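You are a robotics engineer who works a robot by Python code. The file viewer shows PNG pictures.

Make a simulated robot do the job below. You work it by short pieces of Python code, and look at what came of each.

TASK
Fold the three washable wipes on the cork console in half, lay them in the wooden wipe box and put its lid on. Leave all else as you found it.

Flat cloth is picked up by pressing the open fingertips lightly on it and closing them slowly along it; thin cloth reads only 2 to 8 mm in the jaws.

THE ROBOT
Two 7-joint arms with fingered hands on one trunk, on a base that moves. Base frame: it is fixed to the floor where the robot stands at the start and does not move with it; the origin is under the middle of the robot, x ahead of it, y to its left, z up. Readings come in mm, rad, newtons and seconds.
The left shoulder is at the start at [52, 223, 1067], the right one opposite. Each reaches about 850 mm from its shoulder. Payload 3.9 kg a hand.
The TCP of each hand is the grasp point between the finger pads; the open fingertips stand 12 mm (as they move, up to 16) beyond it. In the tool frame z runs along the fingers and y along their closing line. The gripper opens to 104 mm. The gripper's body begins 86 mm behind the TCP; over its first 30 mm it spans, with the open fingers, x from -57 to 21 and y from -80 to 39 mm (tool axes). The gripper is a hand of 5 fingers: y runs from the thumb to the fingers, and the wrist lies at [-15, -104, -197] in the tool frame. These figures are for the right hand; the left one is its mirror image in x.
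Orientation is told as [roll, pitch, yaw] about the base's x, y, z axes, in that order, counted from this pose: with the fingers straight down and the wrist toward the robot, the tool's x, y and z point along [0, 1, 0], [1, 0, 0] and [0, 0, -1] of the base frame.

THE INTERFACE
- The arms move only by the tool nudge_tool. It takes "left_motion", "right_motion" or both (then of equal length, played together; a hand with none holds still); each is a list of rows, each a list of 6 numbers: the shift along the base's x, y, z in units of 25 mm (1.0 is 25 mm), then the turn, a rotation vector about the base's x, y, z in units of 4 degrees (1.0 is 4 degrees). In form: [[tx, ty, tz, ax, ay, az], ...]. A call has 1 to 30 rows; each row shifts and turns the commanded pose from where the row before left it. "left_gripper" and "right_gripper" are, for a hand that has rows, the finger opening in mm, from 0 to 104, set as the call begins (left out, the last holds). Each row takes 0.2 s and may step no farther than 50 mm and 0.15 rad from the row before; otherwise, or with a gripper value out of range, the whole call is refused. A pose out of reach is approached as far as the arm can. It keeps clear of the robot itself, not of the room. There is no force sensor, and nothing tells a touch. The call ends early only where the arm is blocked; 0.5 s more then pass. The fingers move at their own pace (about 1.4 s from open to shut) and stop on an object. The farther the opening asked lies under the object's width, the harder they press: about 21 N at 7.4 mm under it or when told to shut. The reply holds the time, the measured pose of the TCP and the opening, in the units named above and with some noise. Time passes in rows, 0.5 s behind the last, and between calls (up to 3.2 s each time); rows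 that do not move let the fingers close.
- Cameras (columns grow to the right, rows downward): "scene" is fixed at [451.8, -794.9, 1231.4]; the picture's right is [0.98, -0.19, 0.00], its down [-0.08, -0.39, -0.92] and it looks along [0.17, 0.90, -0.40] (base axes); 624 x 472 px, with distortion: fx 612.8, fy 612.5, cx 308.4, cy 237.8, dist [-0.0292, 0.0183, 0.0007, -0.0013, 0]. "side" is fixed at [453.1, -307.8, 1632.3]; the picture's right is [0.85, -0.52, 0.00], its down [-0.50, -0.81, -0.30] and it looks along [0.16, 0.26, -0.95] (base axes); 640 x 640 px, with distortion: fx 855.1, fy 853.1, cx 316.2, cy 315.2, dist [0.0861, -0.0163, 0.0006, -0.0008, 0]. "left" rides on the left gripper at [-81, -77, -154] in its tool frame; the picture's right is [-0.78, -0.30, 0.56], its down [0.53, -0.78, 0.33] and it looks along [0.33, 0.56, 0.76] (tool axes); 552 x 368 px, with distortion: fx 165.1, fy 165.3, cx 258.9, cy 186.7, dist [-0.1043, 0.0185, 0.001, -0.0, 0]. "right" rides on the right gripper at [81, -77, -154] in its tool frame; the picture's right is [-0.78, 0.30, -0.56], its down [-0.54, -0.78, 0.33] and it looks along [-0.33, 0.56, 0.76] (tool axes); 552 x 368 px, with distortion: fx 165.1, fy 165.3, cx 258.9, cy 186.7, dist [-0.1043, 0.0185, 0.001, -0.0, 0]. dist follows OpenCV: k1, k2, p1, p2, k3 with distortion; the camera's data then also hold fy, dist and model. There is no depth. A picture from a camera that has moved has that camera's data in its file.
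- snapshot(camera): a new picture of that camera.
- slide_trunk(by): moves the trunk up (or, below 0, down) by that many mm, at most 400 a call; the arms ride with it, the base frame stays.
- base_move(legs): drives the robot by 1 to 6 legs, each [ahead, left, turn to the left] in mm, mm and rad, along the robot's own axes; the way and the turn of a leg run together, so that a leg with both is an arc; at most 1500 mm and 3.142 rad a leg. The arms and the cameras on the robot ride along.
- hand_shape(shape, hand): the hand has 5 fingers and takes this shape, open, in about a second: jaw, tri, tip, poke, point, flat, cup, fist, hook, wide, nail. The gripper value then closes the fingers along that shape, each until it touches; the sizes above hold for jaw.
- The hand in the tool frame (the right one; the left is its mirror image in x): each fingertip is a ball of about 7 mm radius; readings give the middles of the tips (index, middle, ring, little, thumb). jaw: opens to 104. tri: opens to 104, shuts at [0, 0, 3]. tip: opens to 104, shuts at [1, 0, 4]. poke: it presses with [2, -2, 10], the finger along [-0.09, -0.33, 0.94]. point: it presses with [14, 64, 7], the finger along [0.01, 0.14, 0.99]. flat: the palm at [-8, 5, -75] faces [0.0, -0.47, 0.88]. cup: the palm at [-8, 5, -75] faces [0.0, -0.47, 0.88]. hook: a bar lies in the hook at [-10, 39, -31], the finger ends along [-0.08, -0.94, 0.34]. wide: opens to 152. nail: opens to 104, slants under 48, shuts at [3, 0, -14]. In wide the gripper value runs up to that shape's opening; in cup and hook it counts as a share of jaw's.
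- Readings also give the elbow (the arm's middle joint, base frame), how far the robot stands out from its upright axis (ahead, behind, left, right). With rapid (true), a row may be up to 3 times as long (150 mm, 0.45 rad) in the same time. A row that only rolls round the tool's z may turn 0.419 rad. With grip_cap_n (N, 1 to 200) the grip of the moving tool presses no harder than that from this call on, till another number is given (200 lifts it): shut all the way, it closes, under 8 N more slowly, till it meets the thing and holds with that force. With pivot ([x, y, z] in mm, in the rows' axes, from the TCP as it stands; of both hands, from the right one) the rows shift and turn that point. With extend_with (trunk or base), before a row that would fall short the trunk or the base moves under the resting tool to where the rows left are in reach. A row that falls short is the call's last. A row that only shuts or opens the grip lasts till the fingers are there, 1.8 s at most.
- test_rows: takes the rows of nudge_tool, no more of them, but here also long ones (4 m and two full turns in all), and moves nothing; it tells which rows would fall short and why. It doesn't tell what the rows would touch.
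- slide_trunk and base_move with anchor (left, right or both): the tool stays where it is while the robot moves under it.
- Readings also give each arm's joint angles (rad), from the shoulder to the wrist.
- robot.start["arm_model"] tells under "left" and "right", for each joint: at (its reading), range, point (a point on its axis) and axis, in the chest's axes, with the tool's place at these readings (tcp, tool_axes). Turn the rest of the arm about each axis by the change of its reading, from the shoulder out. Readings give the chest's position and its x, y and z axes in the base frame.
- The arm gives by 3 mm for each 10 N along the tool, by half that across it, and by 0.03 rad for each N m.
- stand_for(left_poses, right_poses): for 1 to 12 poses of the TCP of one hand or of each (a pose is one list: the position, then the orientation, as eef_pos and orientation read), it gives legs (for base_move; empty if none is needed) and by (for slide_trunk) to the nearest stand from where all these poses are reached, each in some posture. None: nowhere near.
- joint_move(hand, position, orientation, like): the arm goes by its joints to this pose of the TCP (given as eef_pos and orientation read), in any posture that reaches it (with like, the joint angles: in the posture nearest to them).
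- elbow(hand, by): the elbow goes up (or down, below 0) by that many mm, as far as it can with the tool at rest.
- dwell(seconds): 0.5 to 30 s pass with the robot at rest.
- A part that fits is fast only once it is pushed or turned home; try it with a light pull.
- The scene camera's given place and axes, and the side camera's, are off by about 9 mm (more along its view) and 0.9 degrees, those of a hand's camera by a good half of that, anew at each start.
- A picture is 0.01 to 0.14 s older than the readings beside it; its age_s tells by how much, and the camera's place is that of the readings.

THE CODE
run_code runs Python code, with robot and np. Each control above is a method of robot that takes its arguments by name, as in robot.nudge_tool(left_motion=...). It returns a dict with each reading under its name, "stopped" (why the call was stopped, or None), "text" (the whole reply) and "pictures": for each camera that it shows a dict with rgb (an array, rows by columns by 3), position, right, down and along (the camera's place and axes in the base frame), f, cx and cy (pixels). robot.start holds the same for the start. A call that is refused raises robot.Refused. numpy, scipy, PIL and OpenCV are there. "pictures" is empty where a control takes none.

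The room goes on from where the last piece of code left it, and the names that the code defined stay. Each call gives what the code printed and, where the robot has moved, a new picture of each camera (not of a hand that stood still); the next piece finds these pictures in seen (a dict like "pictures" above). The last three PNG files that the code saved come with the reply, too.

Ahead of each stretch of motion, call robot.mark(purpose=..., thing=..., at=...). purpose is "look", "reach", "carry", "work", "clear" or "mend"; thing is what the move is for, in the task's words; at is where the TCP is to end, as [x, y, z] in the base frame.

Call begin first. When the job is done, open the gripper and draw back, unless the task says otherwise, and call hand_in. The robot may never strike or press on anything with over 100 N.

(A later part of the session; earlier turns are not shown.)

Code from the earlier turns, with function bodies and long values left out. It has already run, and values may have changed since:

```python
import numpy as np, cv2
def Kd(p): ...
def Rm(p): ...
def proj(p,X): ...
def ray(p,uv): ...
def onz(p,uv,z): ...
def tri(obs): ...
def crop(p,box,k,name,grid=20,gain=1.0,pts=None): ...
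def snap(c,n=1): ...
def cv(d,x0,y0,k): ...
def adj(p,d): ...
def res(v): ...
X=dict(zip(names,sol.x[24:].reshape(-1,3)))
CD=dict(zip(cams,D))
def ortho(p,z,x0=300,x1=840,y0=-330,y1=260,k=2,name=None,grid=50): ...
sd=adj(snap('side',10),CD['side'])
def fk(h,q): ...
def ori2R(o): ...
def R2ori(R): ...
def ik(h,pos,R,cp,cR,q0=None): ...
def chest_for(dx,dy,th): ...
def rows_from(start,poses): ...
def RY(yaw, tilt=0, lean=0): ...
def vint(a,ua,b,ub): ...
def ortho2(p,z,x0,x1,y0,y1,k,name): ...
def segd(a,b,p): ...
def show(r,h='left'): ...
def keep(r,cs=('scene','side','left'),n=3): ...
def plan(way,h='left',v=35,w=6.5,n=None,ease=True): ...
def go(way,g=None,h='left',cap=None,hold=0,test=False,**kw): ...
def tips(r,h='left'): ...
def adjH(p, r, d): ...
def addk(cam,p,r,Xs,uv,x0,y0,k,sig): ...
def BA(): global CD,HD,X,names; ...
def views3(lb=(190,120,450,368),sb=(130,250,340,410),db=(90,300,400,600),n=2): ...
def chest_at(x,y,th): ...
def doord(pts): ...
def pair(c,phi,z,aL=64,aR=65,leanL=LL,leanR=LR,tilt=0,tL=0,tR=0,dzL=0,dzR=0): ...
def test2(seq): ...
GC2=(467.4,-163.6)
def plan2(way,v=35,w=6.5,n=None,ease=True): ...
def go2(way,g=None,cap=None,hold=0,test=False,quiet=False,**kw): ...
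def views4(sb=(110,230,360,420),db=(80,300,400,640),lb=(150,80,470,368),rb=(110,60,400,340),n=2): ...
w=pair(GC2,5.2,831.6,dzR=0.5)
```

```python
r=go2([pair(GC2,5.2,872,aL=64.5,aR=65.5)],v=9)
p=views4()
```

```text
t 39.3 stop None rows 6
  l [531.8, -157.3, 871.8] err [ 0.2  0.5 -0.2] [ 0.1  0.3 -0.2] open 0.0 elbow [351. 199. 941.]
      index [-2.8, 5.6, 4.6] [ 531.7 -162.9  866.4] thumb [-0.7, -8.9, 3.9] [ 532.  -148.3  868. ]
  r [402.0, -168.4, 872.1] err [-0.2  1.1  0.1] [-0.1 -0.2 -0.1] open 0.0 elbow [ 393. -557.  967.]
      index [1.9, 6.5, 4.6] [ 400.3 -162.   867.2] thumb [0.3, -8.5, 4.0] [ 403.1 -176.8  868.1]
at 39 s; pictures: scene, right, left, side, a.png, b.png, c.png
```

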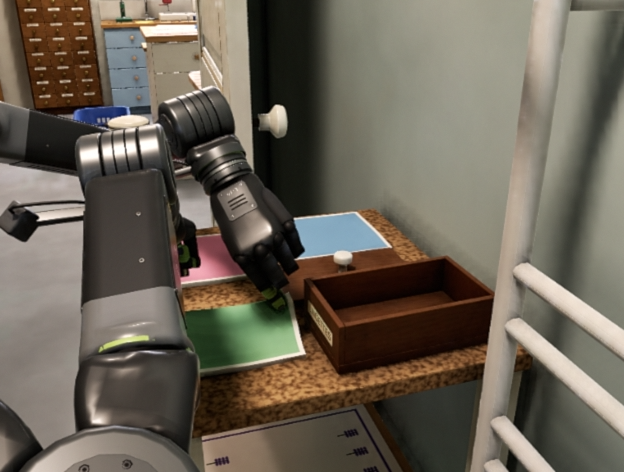

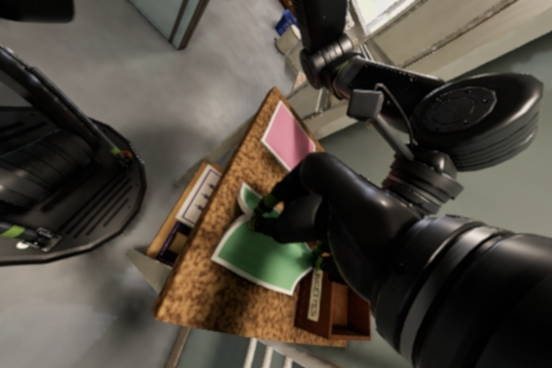

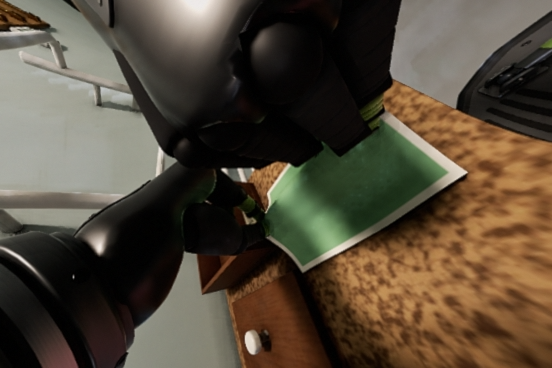

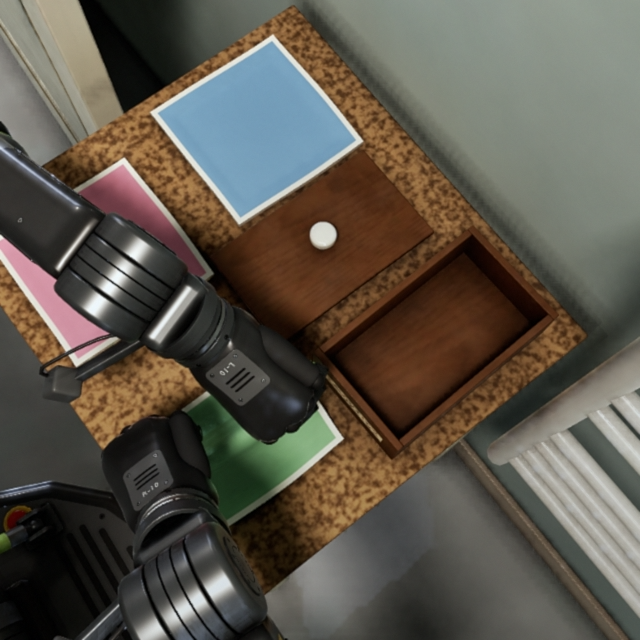

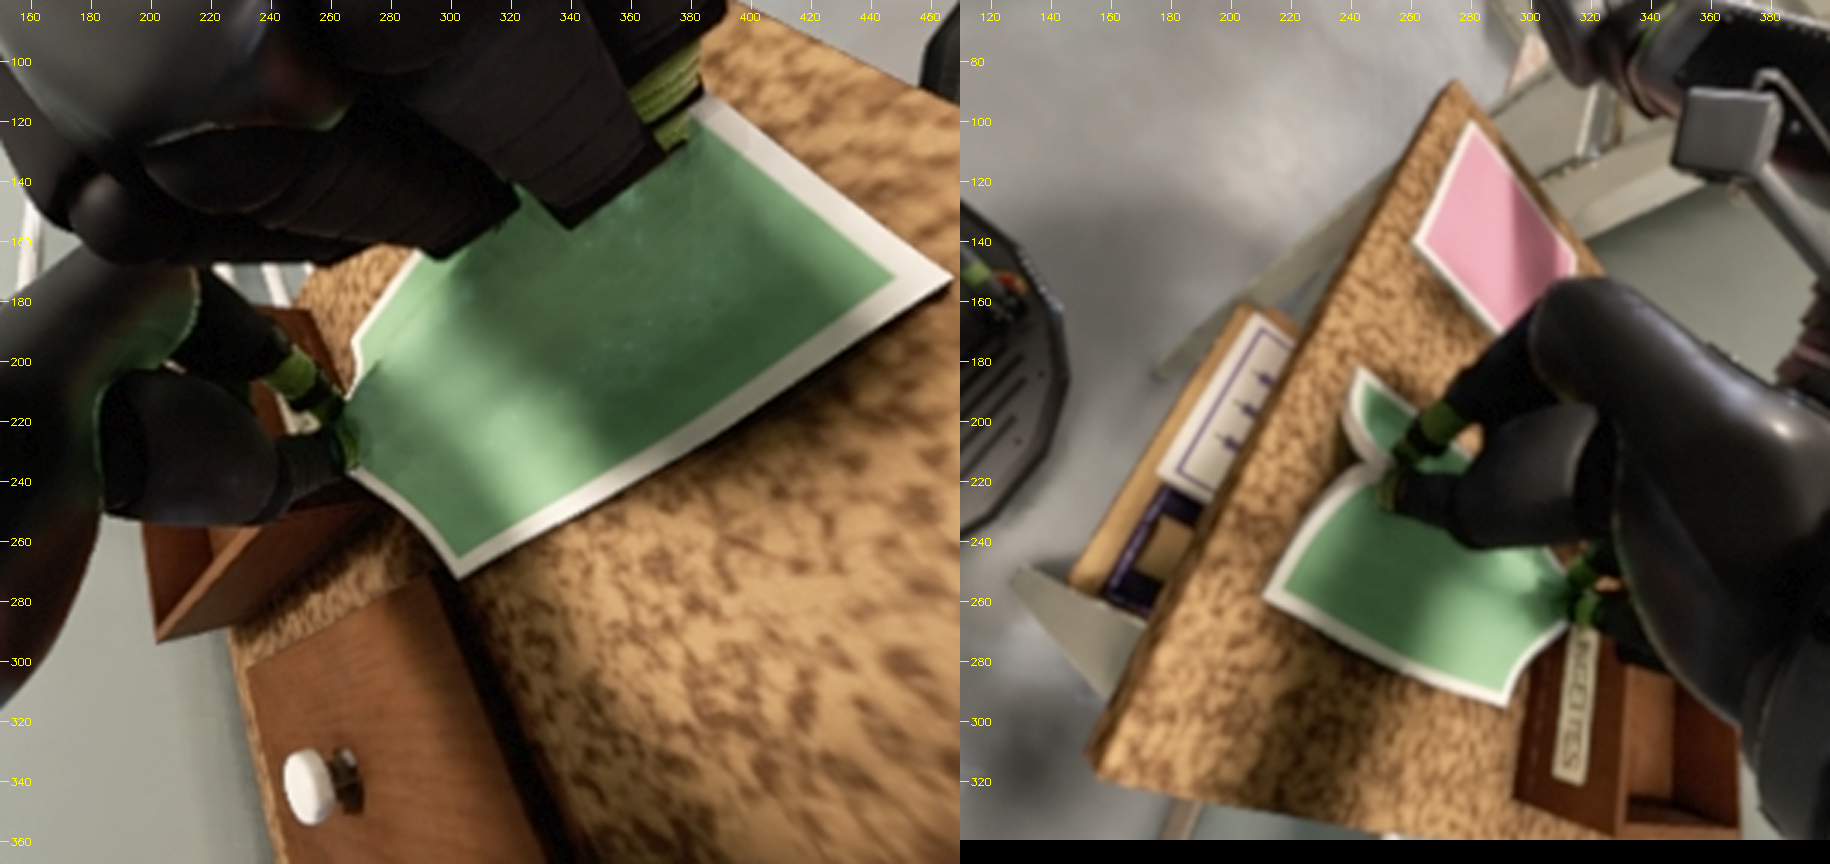

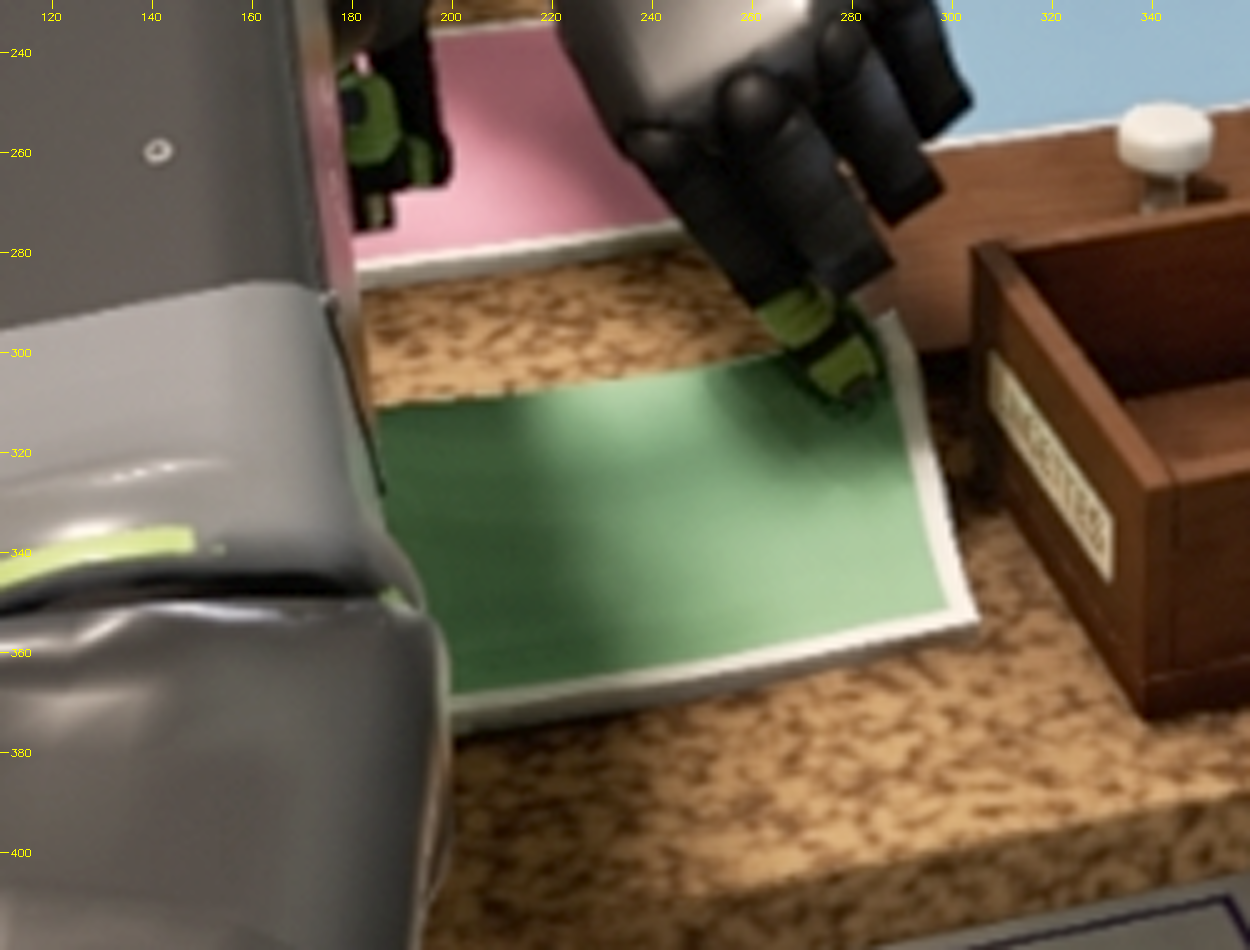

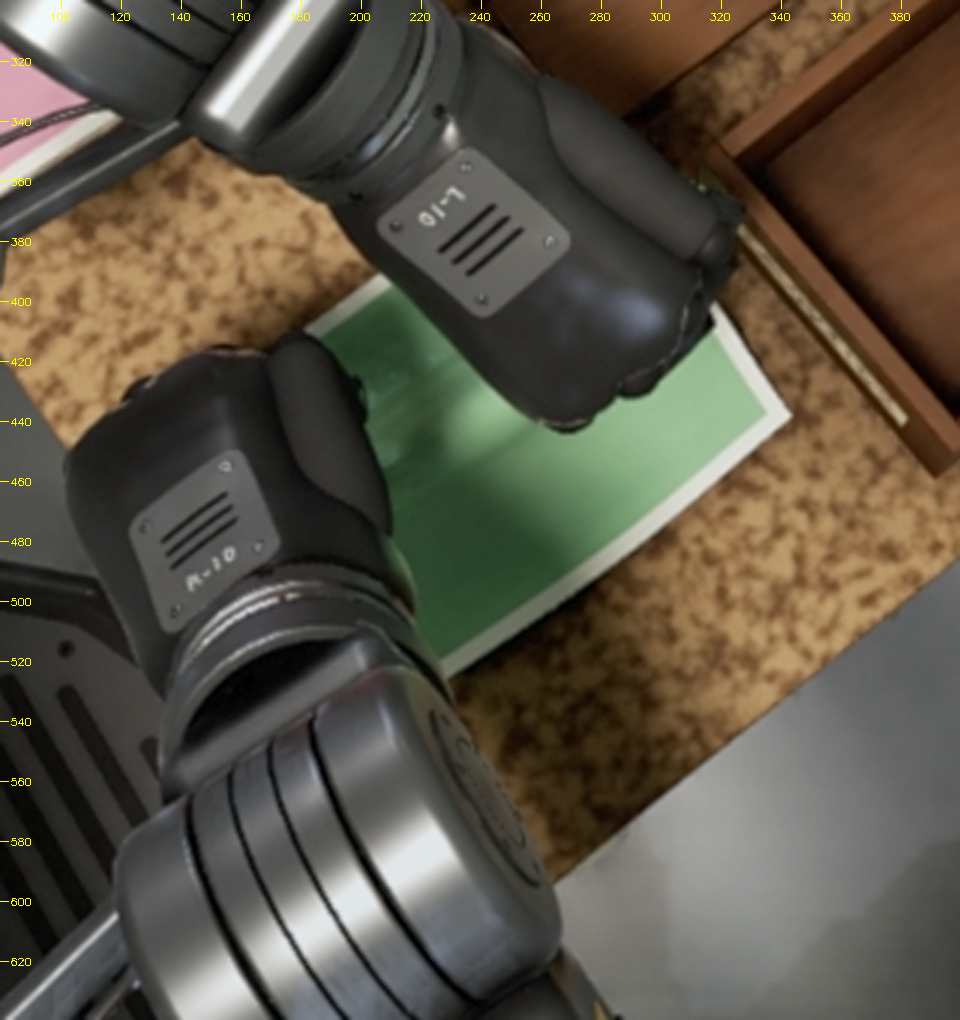

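```python
r=go2([pair(GC2,5.2,925,aL=64.5,aR=65.5)],v=14)
p=views4()
```

```text
t 40.7 stop None rows 5
  l [530.5, -158.6, 924.9] err [-1.1 -0.8 -0.1] [ 0.1  0.3 -0.2] open 0.0 elbow [368. 193. 972.]
      index [-2.8, 5.6, 4.6] [ 530.4 -164.2  919.5] thumb [-0.7, -8.9, 3.9] [ 530.7 -149.6  921.1]
  r [402.8, -169.0, 925.2] err [0.6 0.5 0.2] [-0.1 -0.2 -0.2] open 0.0 elbow [ 408. -548.  996.]
      index [1.9, 6.5, 4.6] [ 401.1 -162.6  920.3] thumb [0.3, -8.5, 4.0] [ 403.9 -177.4  921.2]
at 42 s; pictures: scene, right, left, side, a.png, b.png, c.png
```

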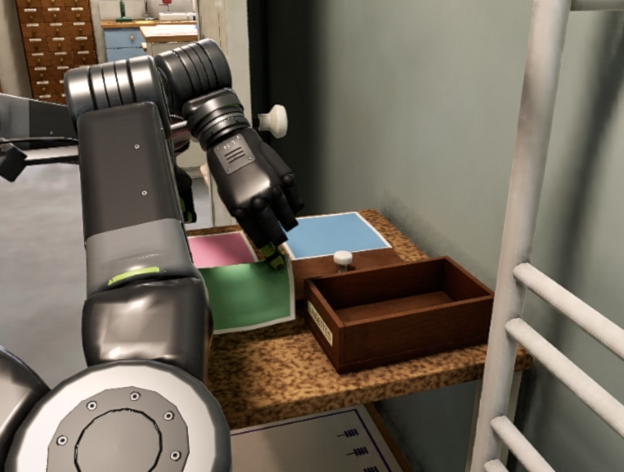

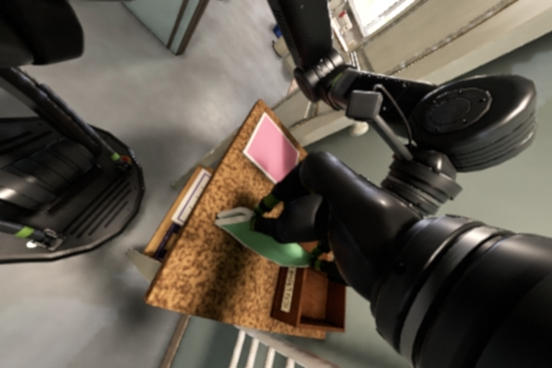

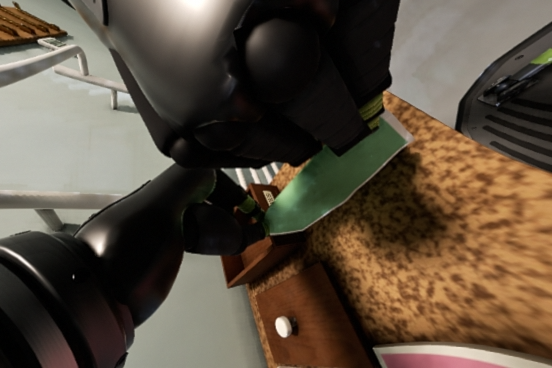

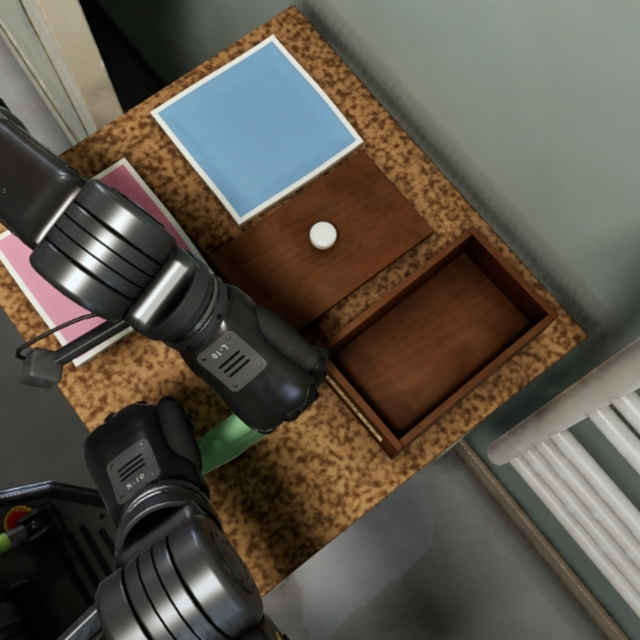

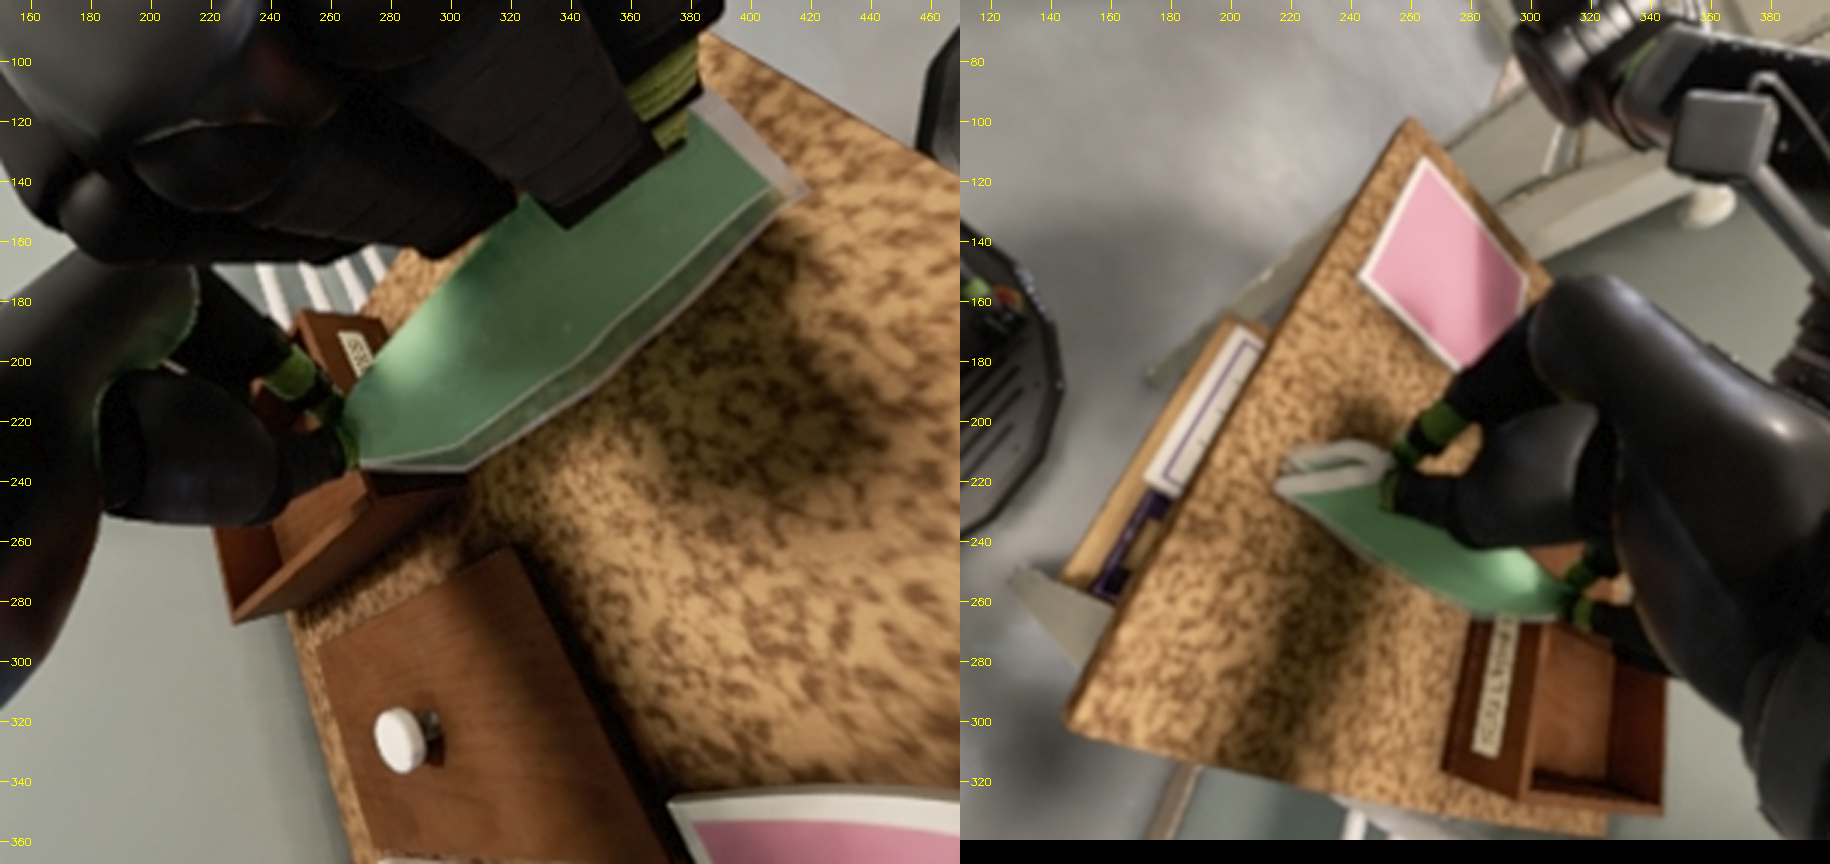

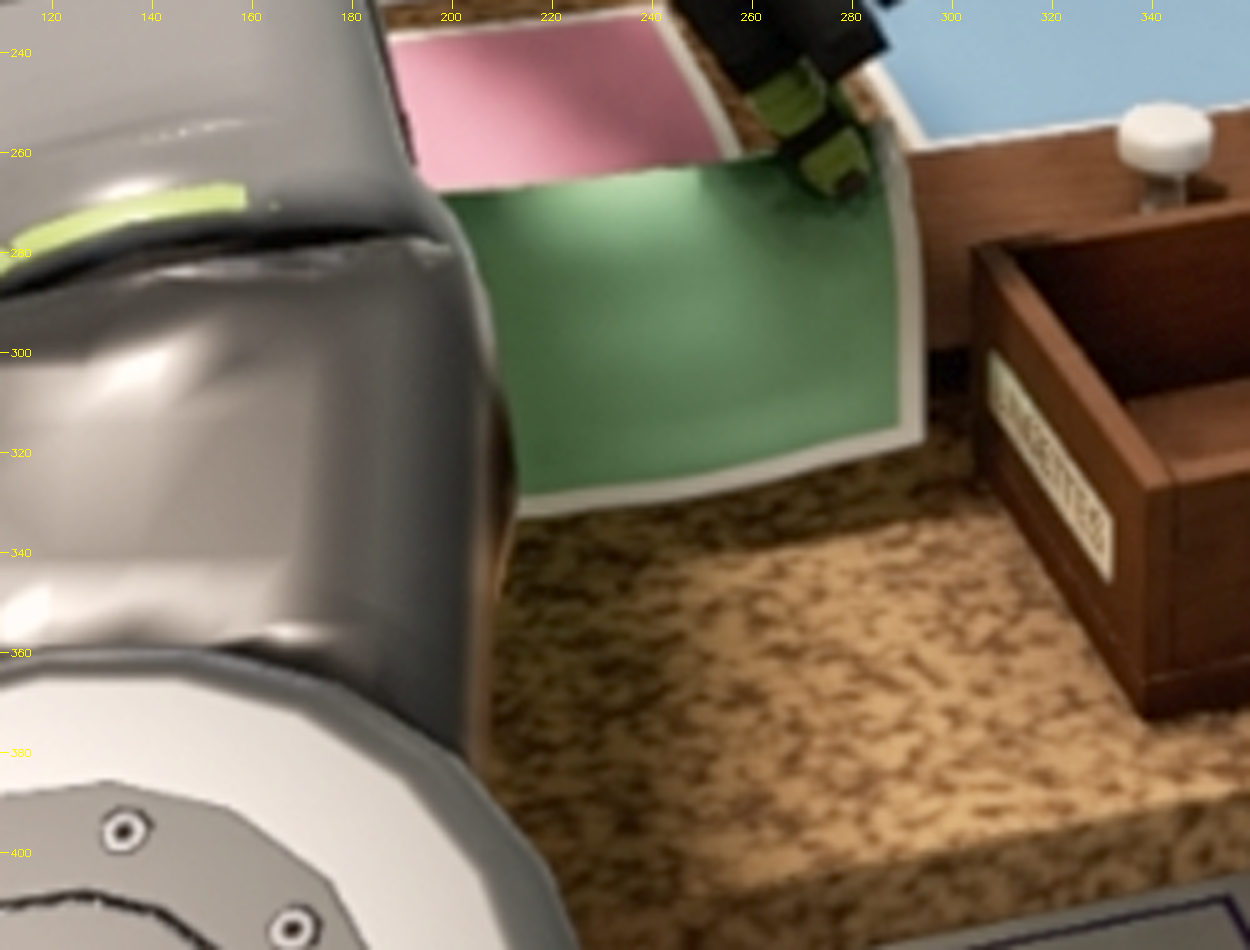

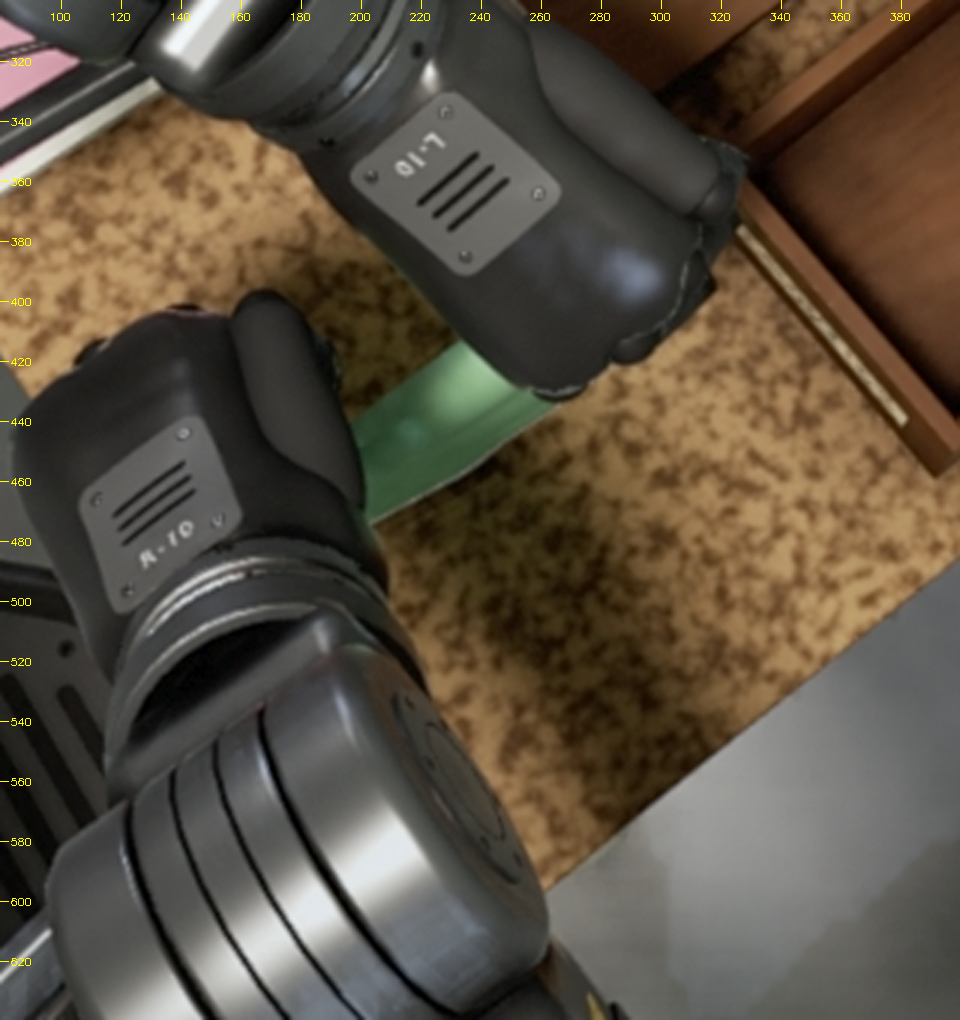

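```python
def onplane(p,uv,p0,n):
    v=ray(p,uv); t=((np.array(p0)-p['position'])@n)/(v@n); return p['position']+v*t[:,None]
ps=adj(snap('scene',4),CD['scene']); pd_=adj(snap('side',6),CD['side'])
nrm=np.array([-np.sin(np.radians(5.2)),np.cos(np.radians(5.2)),0])
print(onplane(ps,[[294,317.5],[287,253],[240,264],[240,330],[215,333]],[467.4,-163.6-3,0],nrm).round(1))
pg=dict(pd_); pg['rgb']=(255*(sd['rgb']/255.)**(1/1.5)).astype(np.uint8)
ortho(pg,882.8,550,790,-270,-90,k=5,name='a.png',grid=20)
print({n:X[n].round(1) for n in X if n[0] in 'xl'})
pr=snap('right',4); pl=snap('left',4)
crop(pr,(195,170,335,290),8,'b.png',gain=1.5); crop(pl,(220,80,440,260),5,'c.png',gain=1.5);
```

```text
[[ 549.6 -159.1  843. ]
 [ 542.9 -159.7  928.7]
 [ 489.  -164.6  922.3]
 [ 484.6 -165.   837. ]
 [ 455.5 -167.7  838.1]]
{'l_hl': array([740.6, -80.8, 834.3]), 'l_lh': array([534.2,  10.9, 834.5]), 'l_ll': array([ 547. , -102.2,  834. ]), 'x_hh': array([ 757. , -108.9,  882.6]), 'x_hl': array([ 774.1, -222.7,  882.7]), 'x_lh': array([ 565.9, -136.8,  883.1]), 'x_ll': array([ 584. , -251.1,  882.9]), 'xb_ll': array([ 583.6, -250.3,  821.9])}
at 42 s; pictures: a.png, b.png, c.png
```

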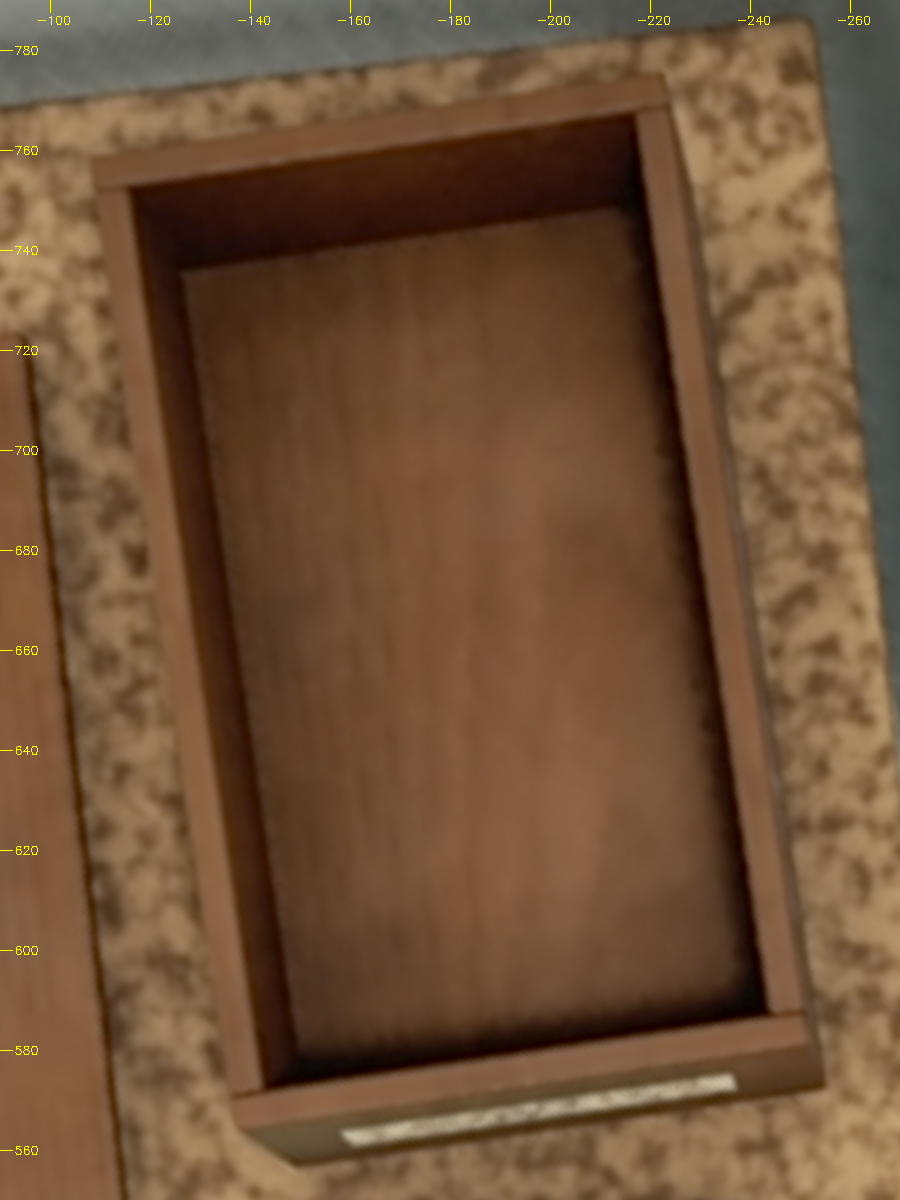

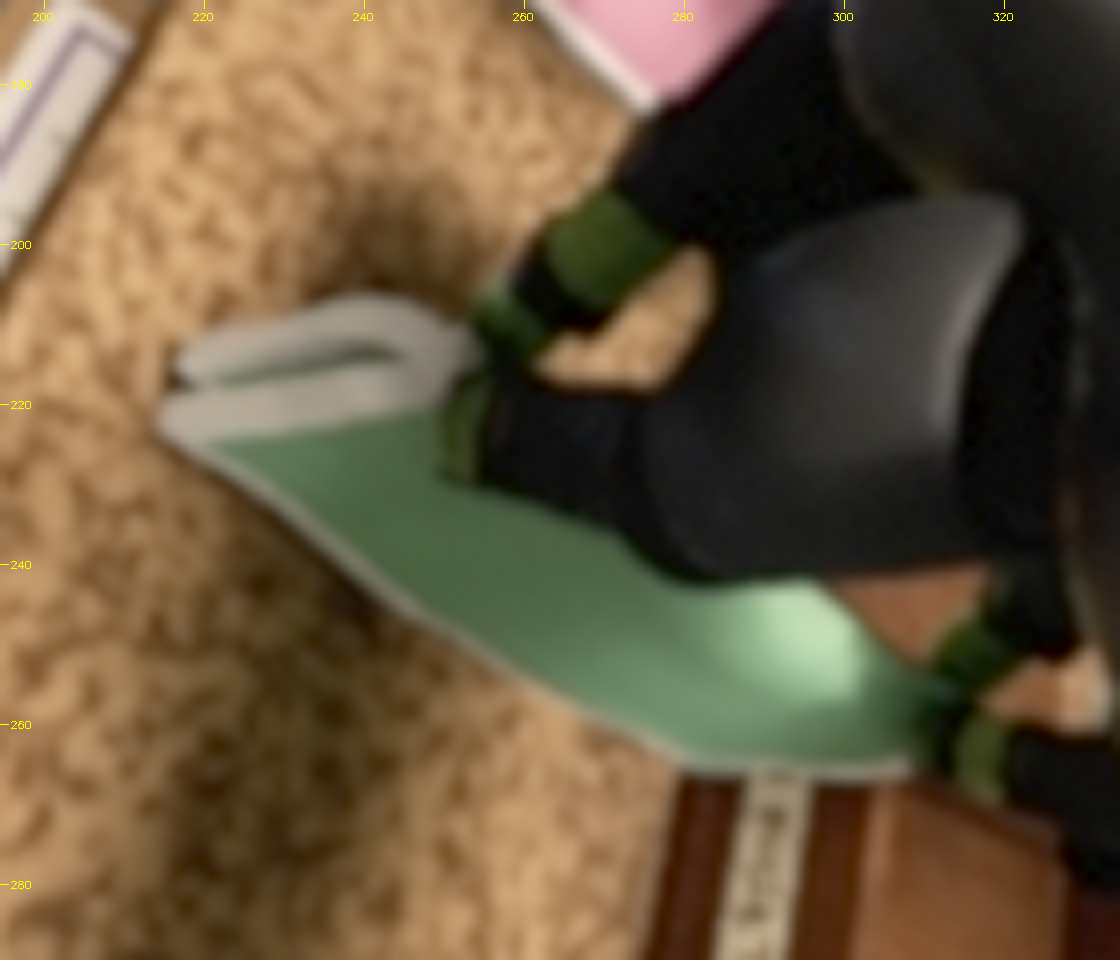

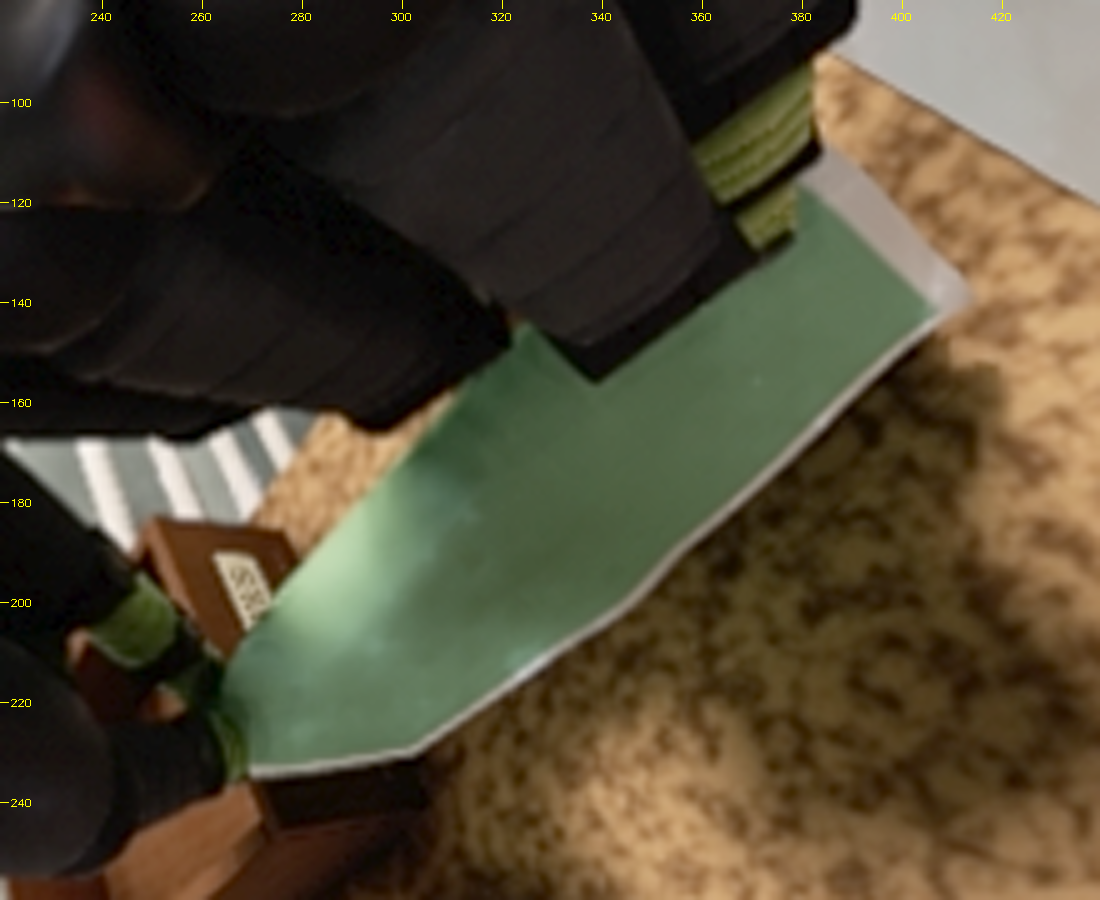

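```python
BC=np.array([669.8,-179.65]); BPH=8.3
ub=np.array([np.cos(np.radians(BPH)),np.sin(np.radians(BPH))]); nb=np.array([-ub[1],ub[0]])
def inbox(d,z,tilt=0,s=0,aL=64.5,aR=65.5,**k): return pair(BC+nb*(51-d)+ub*s,BPH,z,aL=aL,aR=aR,tilt=tilt,**k)
robot.mark(purpose='carry',thing='folded green wipe into the wipe box',at=[736,-192,854])
way=[pair((478,-163),5.5,968,aL=64.5,aR=65.5),pair((530,-160),6.4,982,aL=64.5,aR=65.5),inbox(18,982,s=-45),inbox(17,972,s=-2),inbox(14,945)]
if go2(way,v=26,test=True):
    r=go2(way,v=26)
    p=views4(sb=(260,160,510,390),db=(270,180,590,500))
```

```text
14 every row is in reach
t 45.3 stop None rows 14
  l [727.7, -132.6, 945.6] err [-0.6  1.1  0.6] [ 0.  -0.2 -0.3] open 0.0 elbow [ 411.  117. 1015.]
      index [-2.8, 5.6, 4.6] [ 727.9 -138.2  940.2] thumb [-0.7, -8.9, 3.9] [ 727.5 -123.6  941.8]
  r [598.6, -151.7, 945.1] err [-1.   0.8  0.1] [ 0.2 -0.1  0. ] open 0.0 elbow [ 435. -486. 1024.]
      index [1.9, 6.5, 4.6] [ 596.5 -145.4  940.3] thumb [0.3, -8.5, 4.0] [ 600.2 -160.   941.1]
at 45 s; pictures: scene, right, left, side, a.png, b.png, c.png
```

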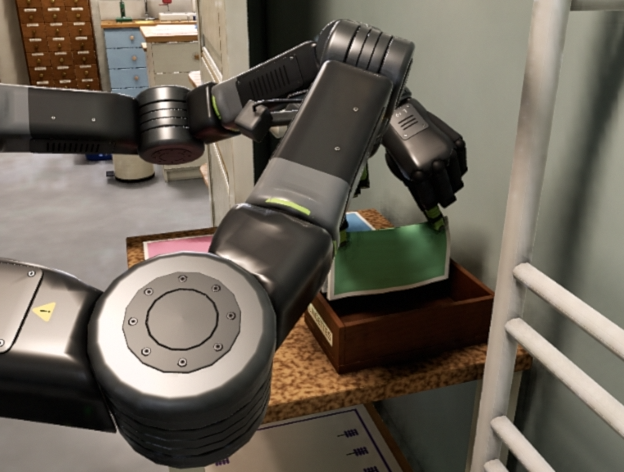

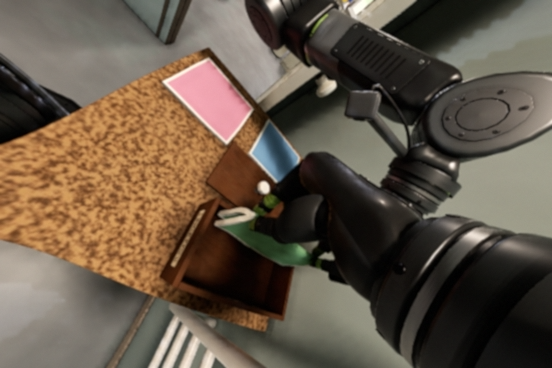

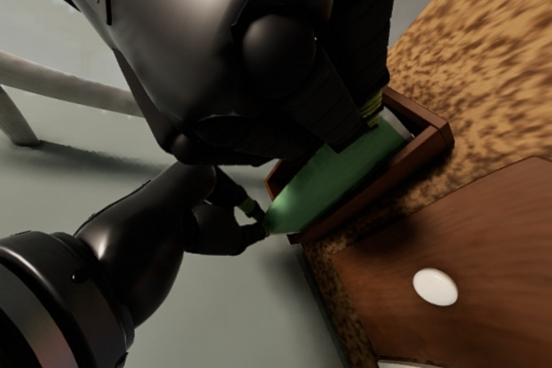

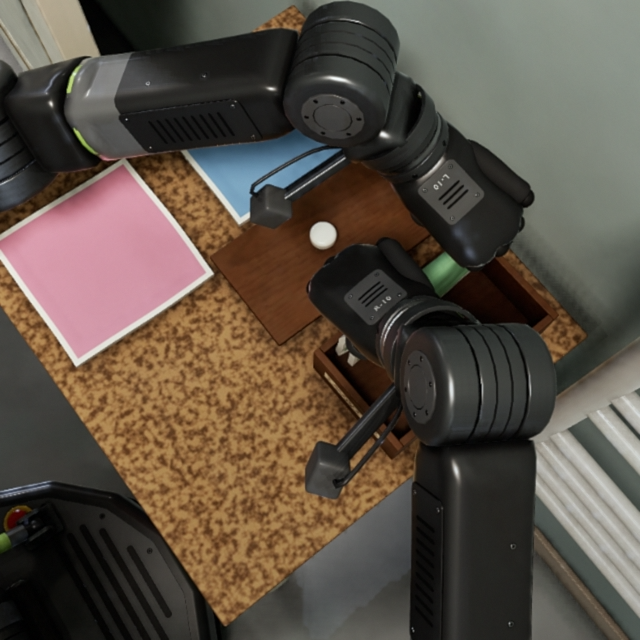

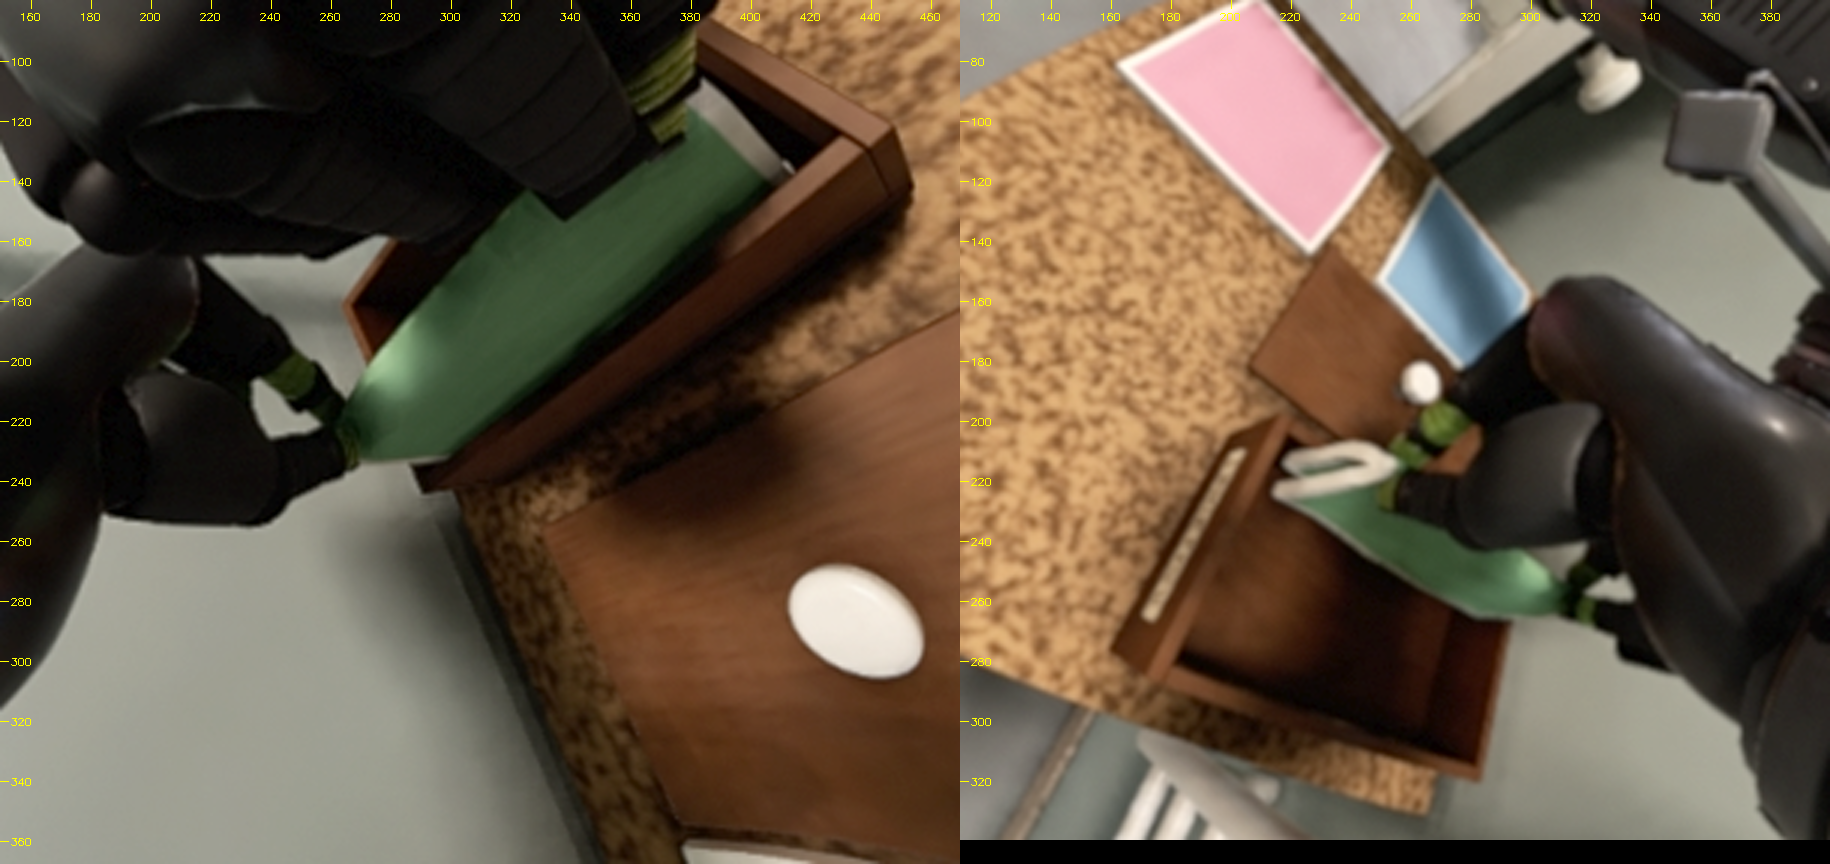

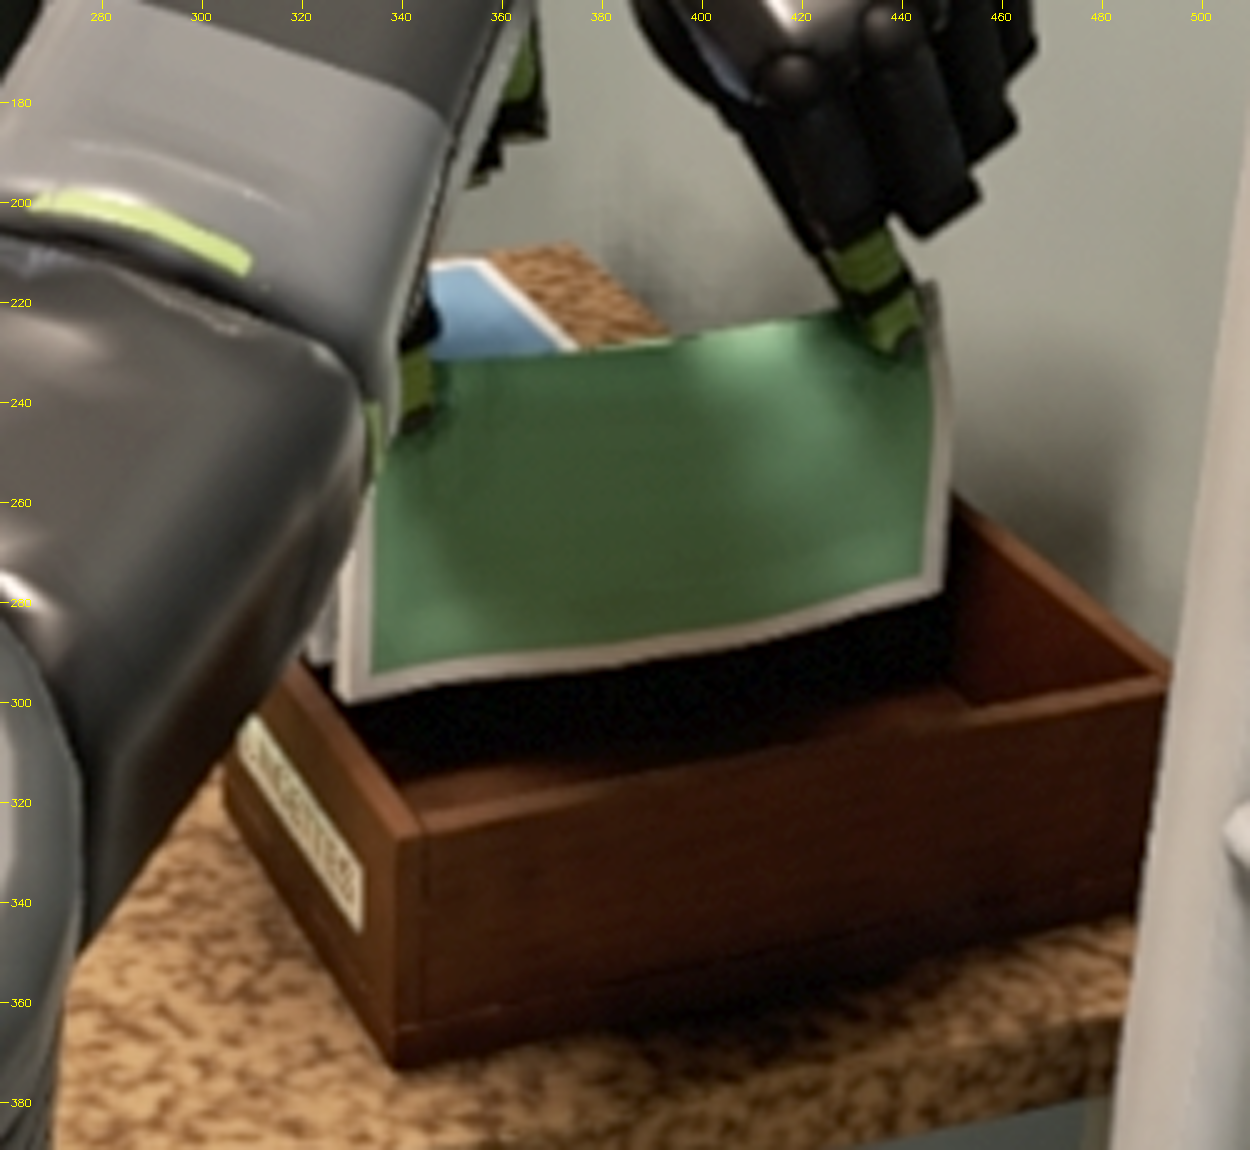

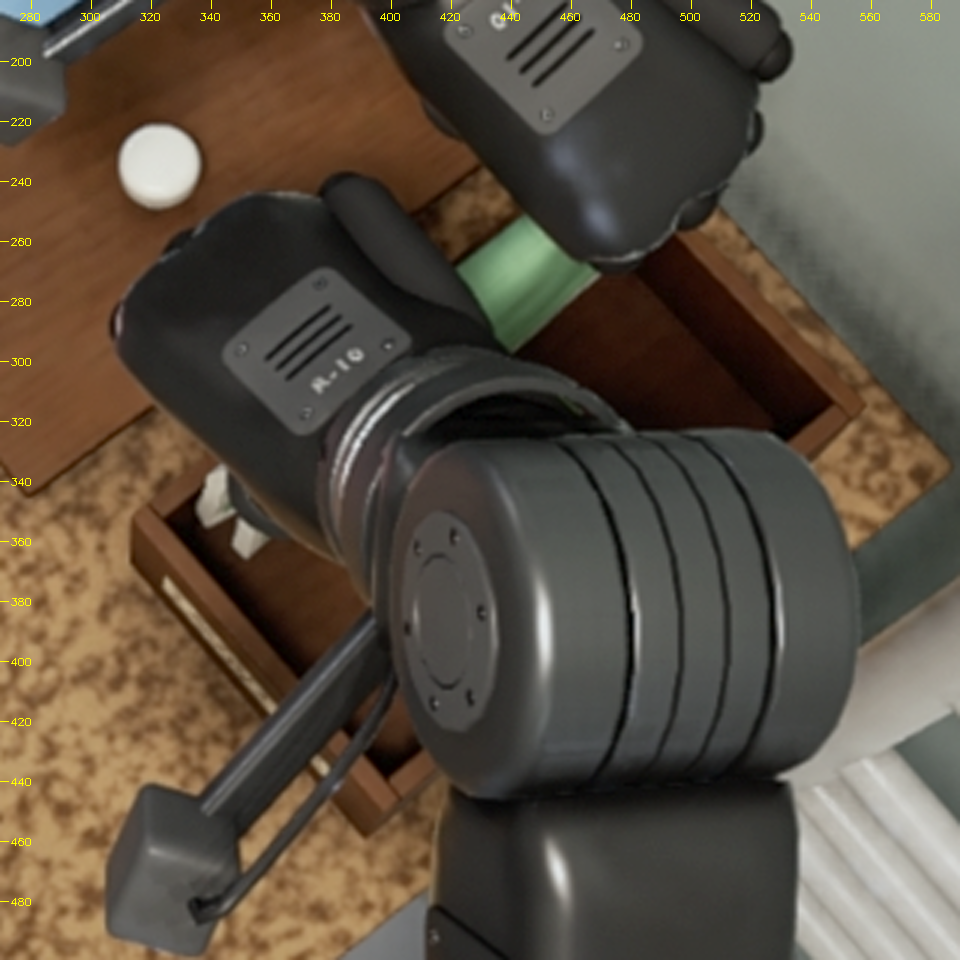

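```python
def laypath(fl=0):
    return [inbox(7,918+fl),inbox(12,909+fl),inbox(27,904+fl),inbox(43,895+fl),inbox(57,882+fl,3),inbox(68,867+fl,8)]
way=laypath()
if go2(way,v=9,test=True):
    r=go2(way,v=9)
    p=views4(sb=(260,200,510,390),db=(270,180,590,500),rb=(160,130,380,340))
```

```text
16 every row is in reach
t 49.1 stop None rows 16
  l [736.5, -188.0, 867.4] err [ 0.4 -0.8  0.4] [ 0.   0.4 -0.3] open 0.0 elbow [401.  96. 964.]
      index [-3.0, 6.7, 5.3] [ 737.  -195.5  862.3] thumb [0.3, -8.9, 3.2] [ 736.9 -179.4  863.4]
  r [607.5, -205.6, 866.8] err [ 0.1  0.3 -0.2] [-0.1 -0.   0.1] open 0.0 elbow [ 423. -514.  994.]
      index [1.9, 6.5, 4.6] [ 605.5 -200.1  861.1] thumb [-0.5, -10.0, 3.5] [ 610.  -215.7  864.9]
at 49 s; pictures: scene, right, left, side, a.png, b.png, c.png
```

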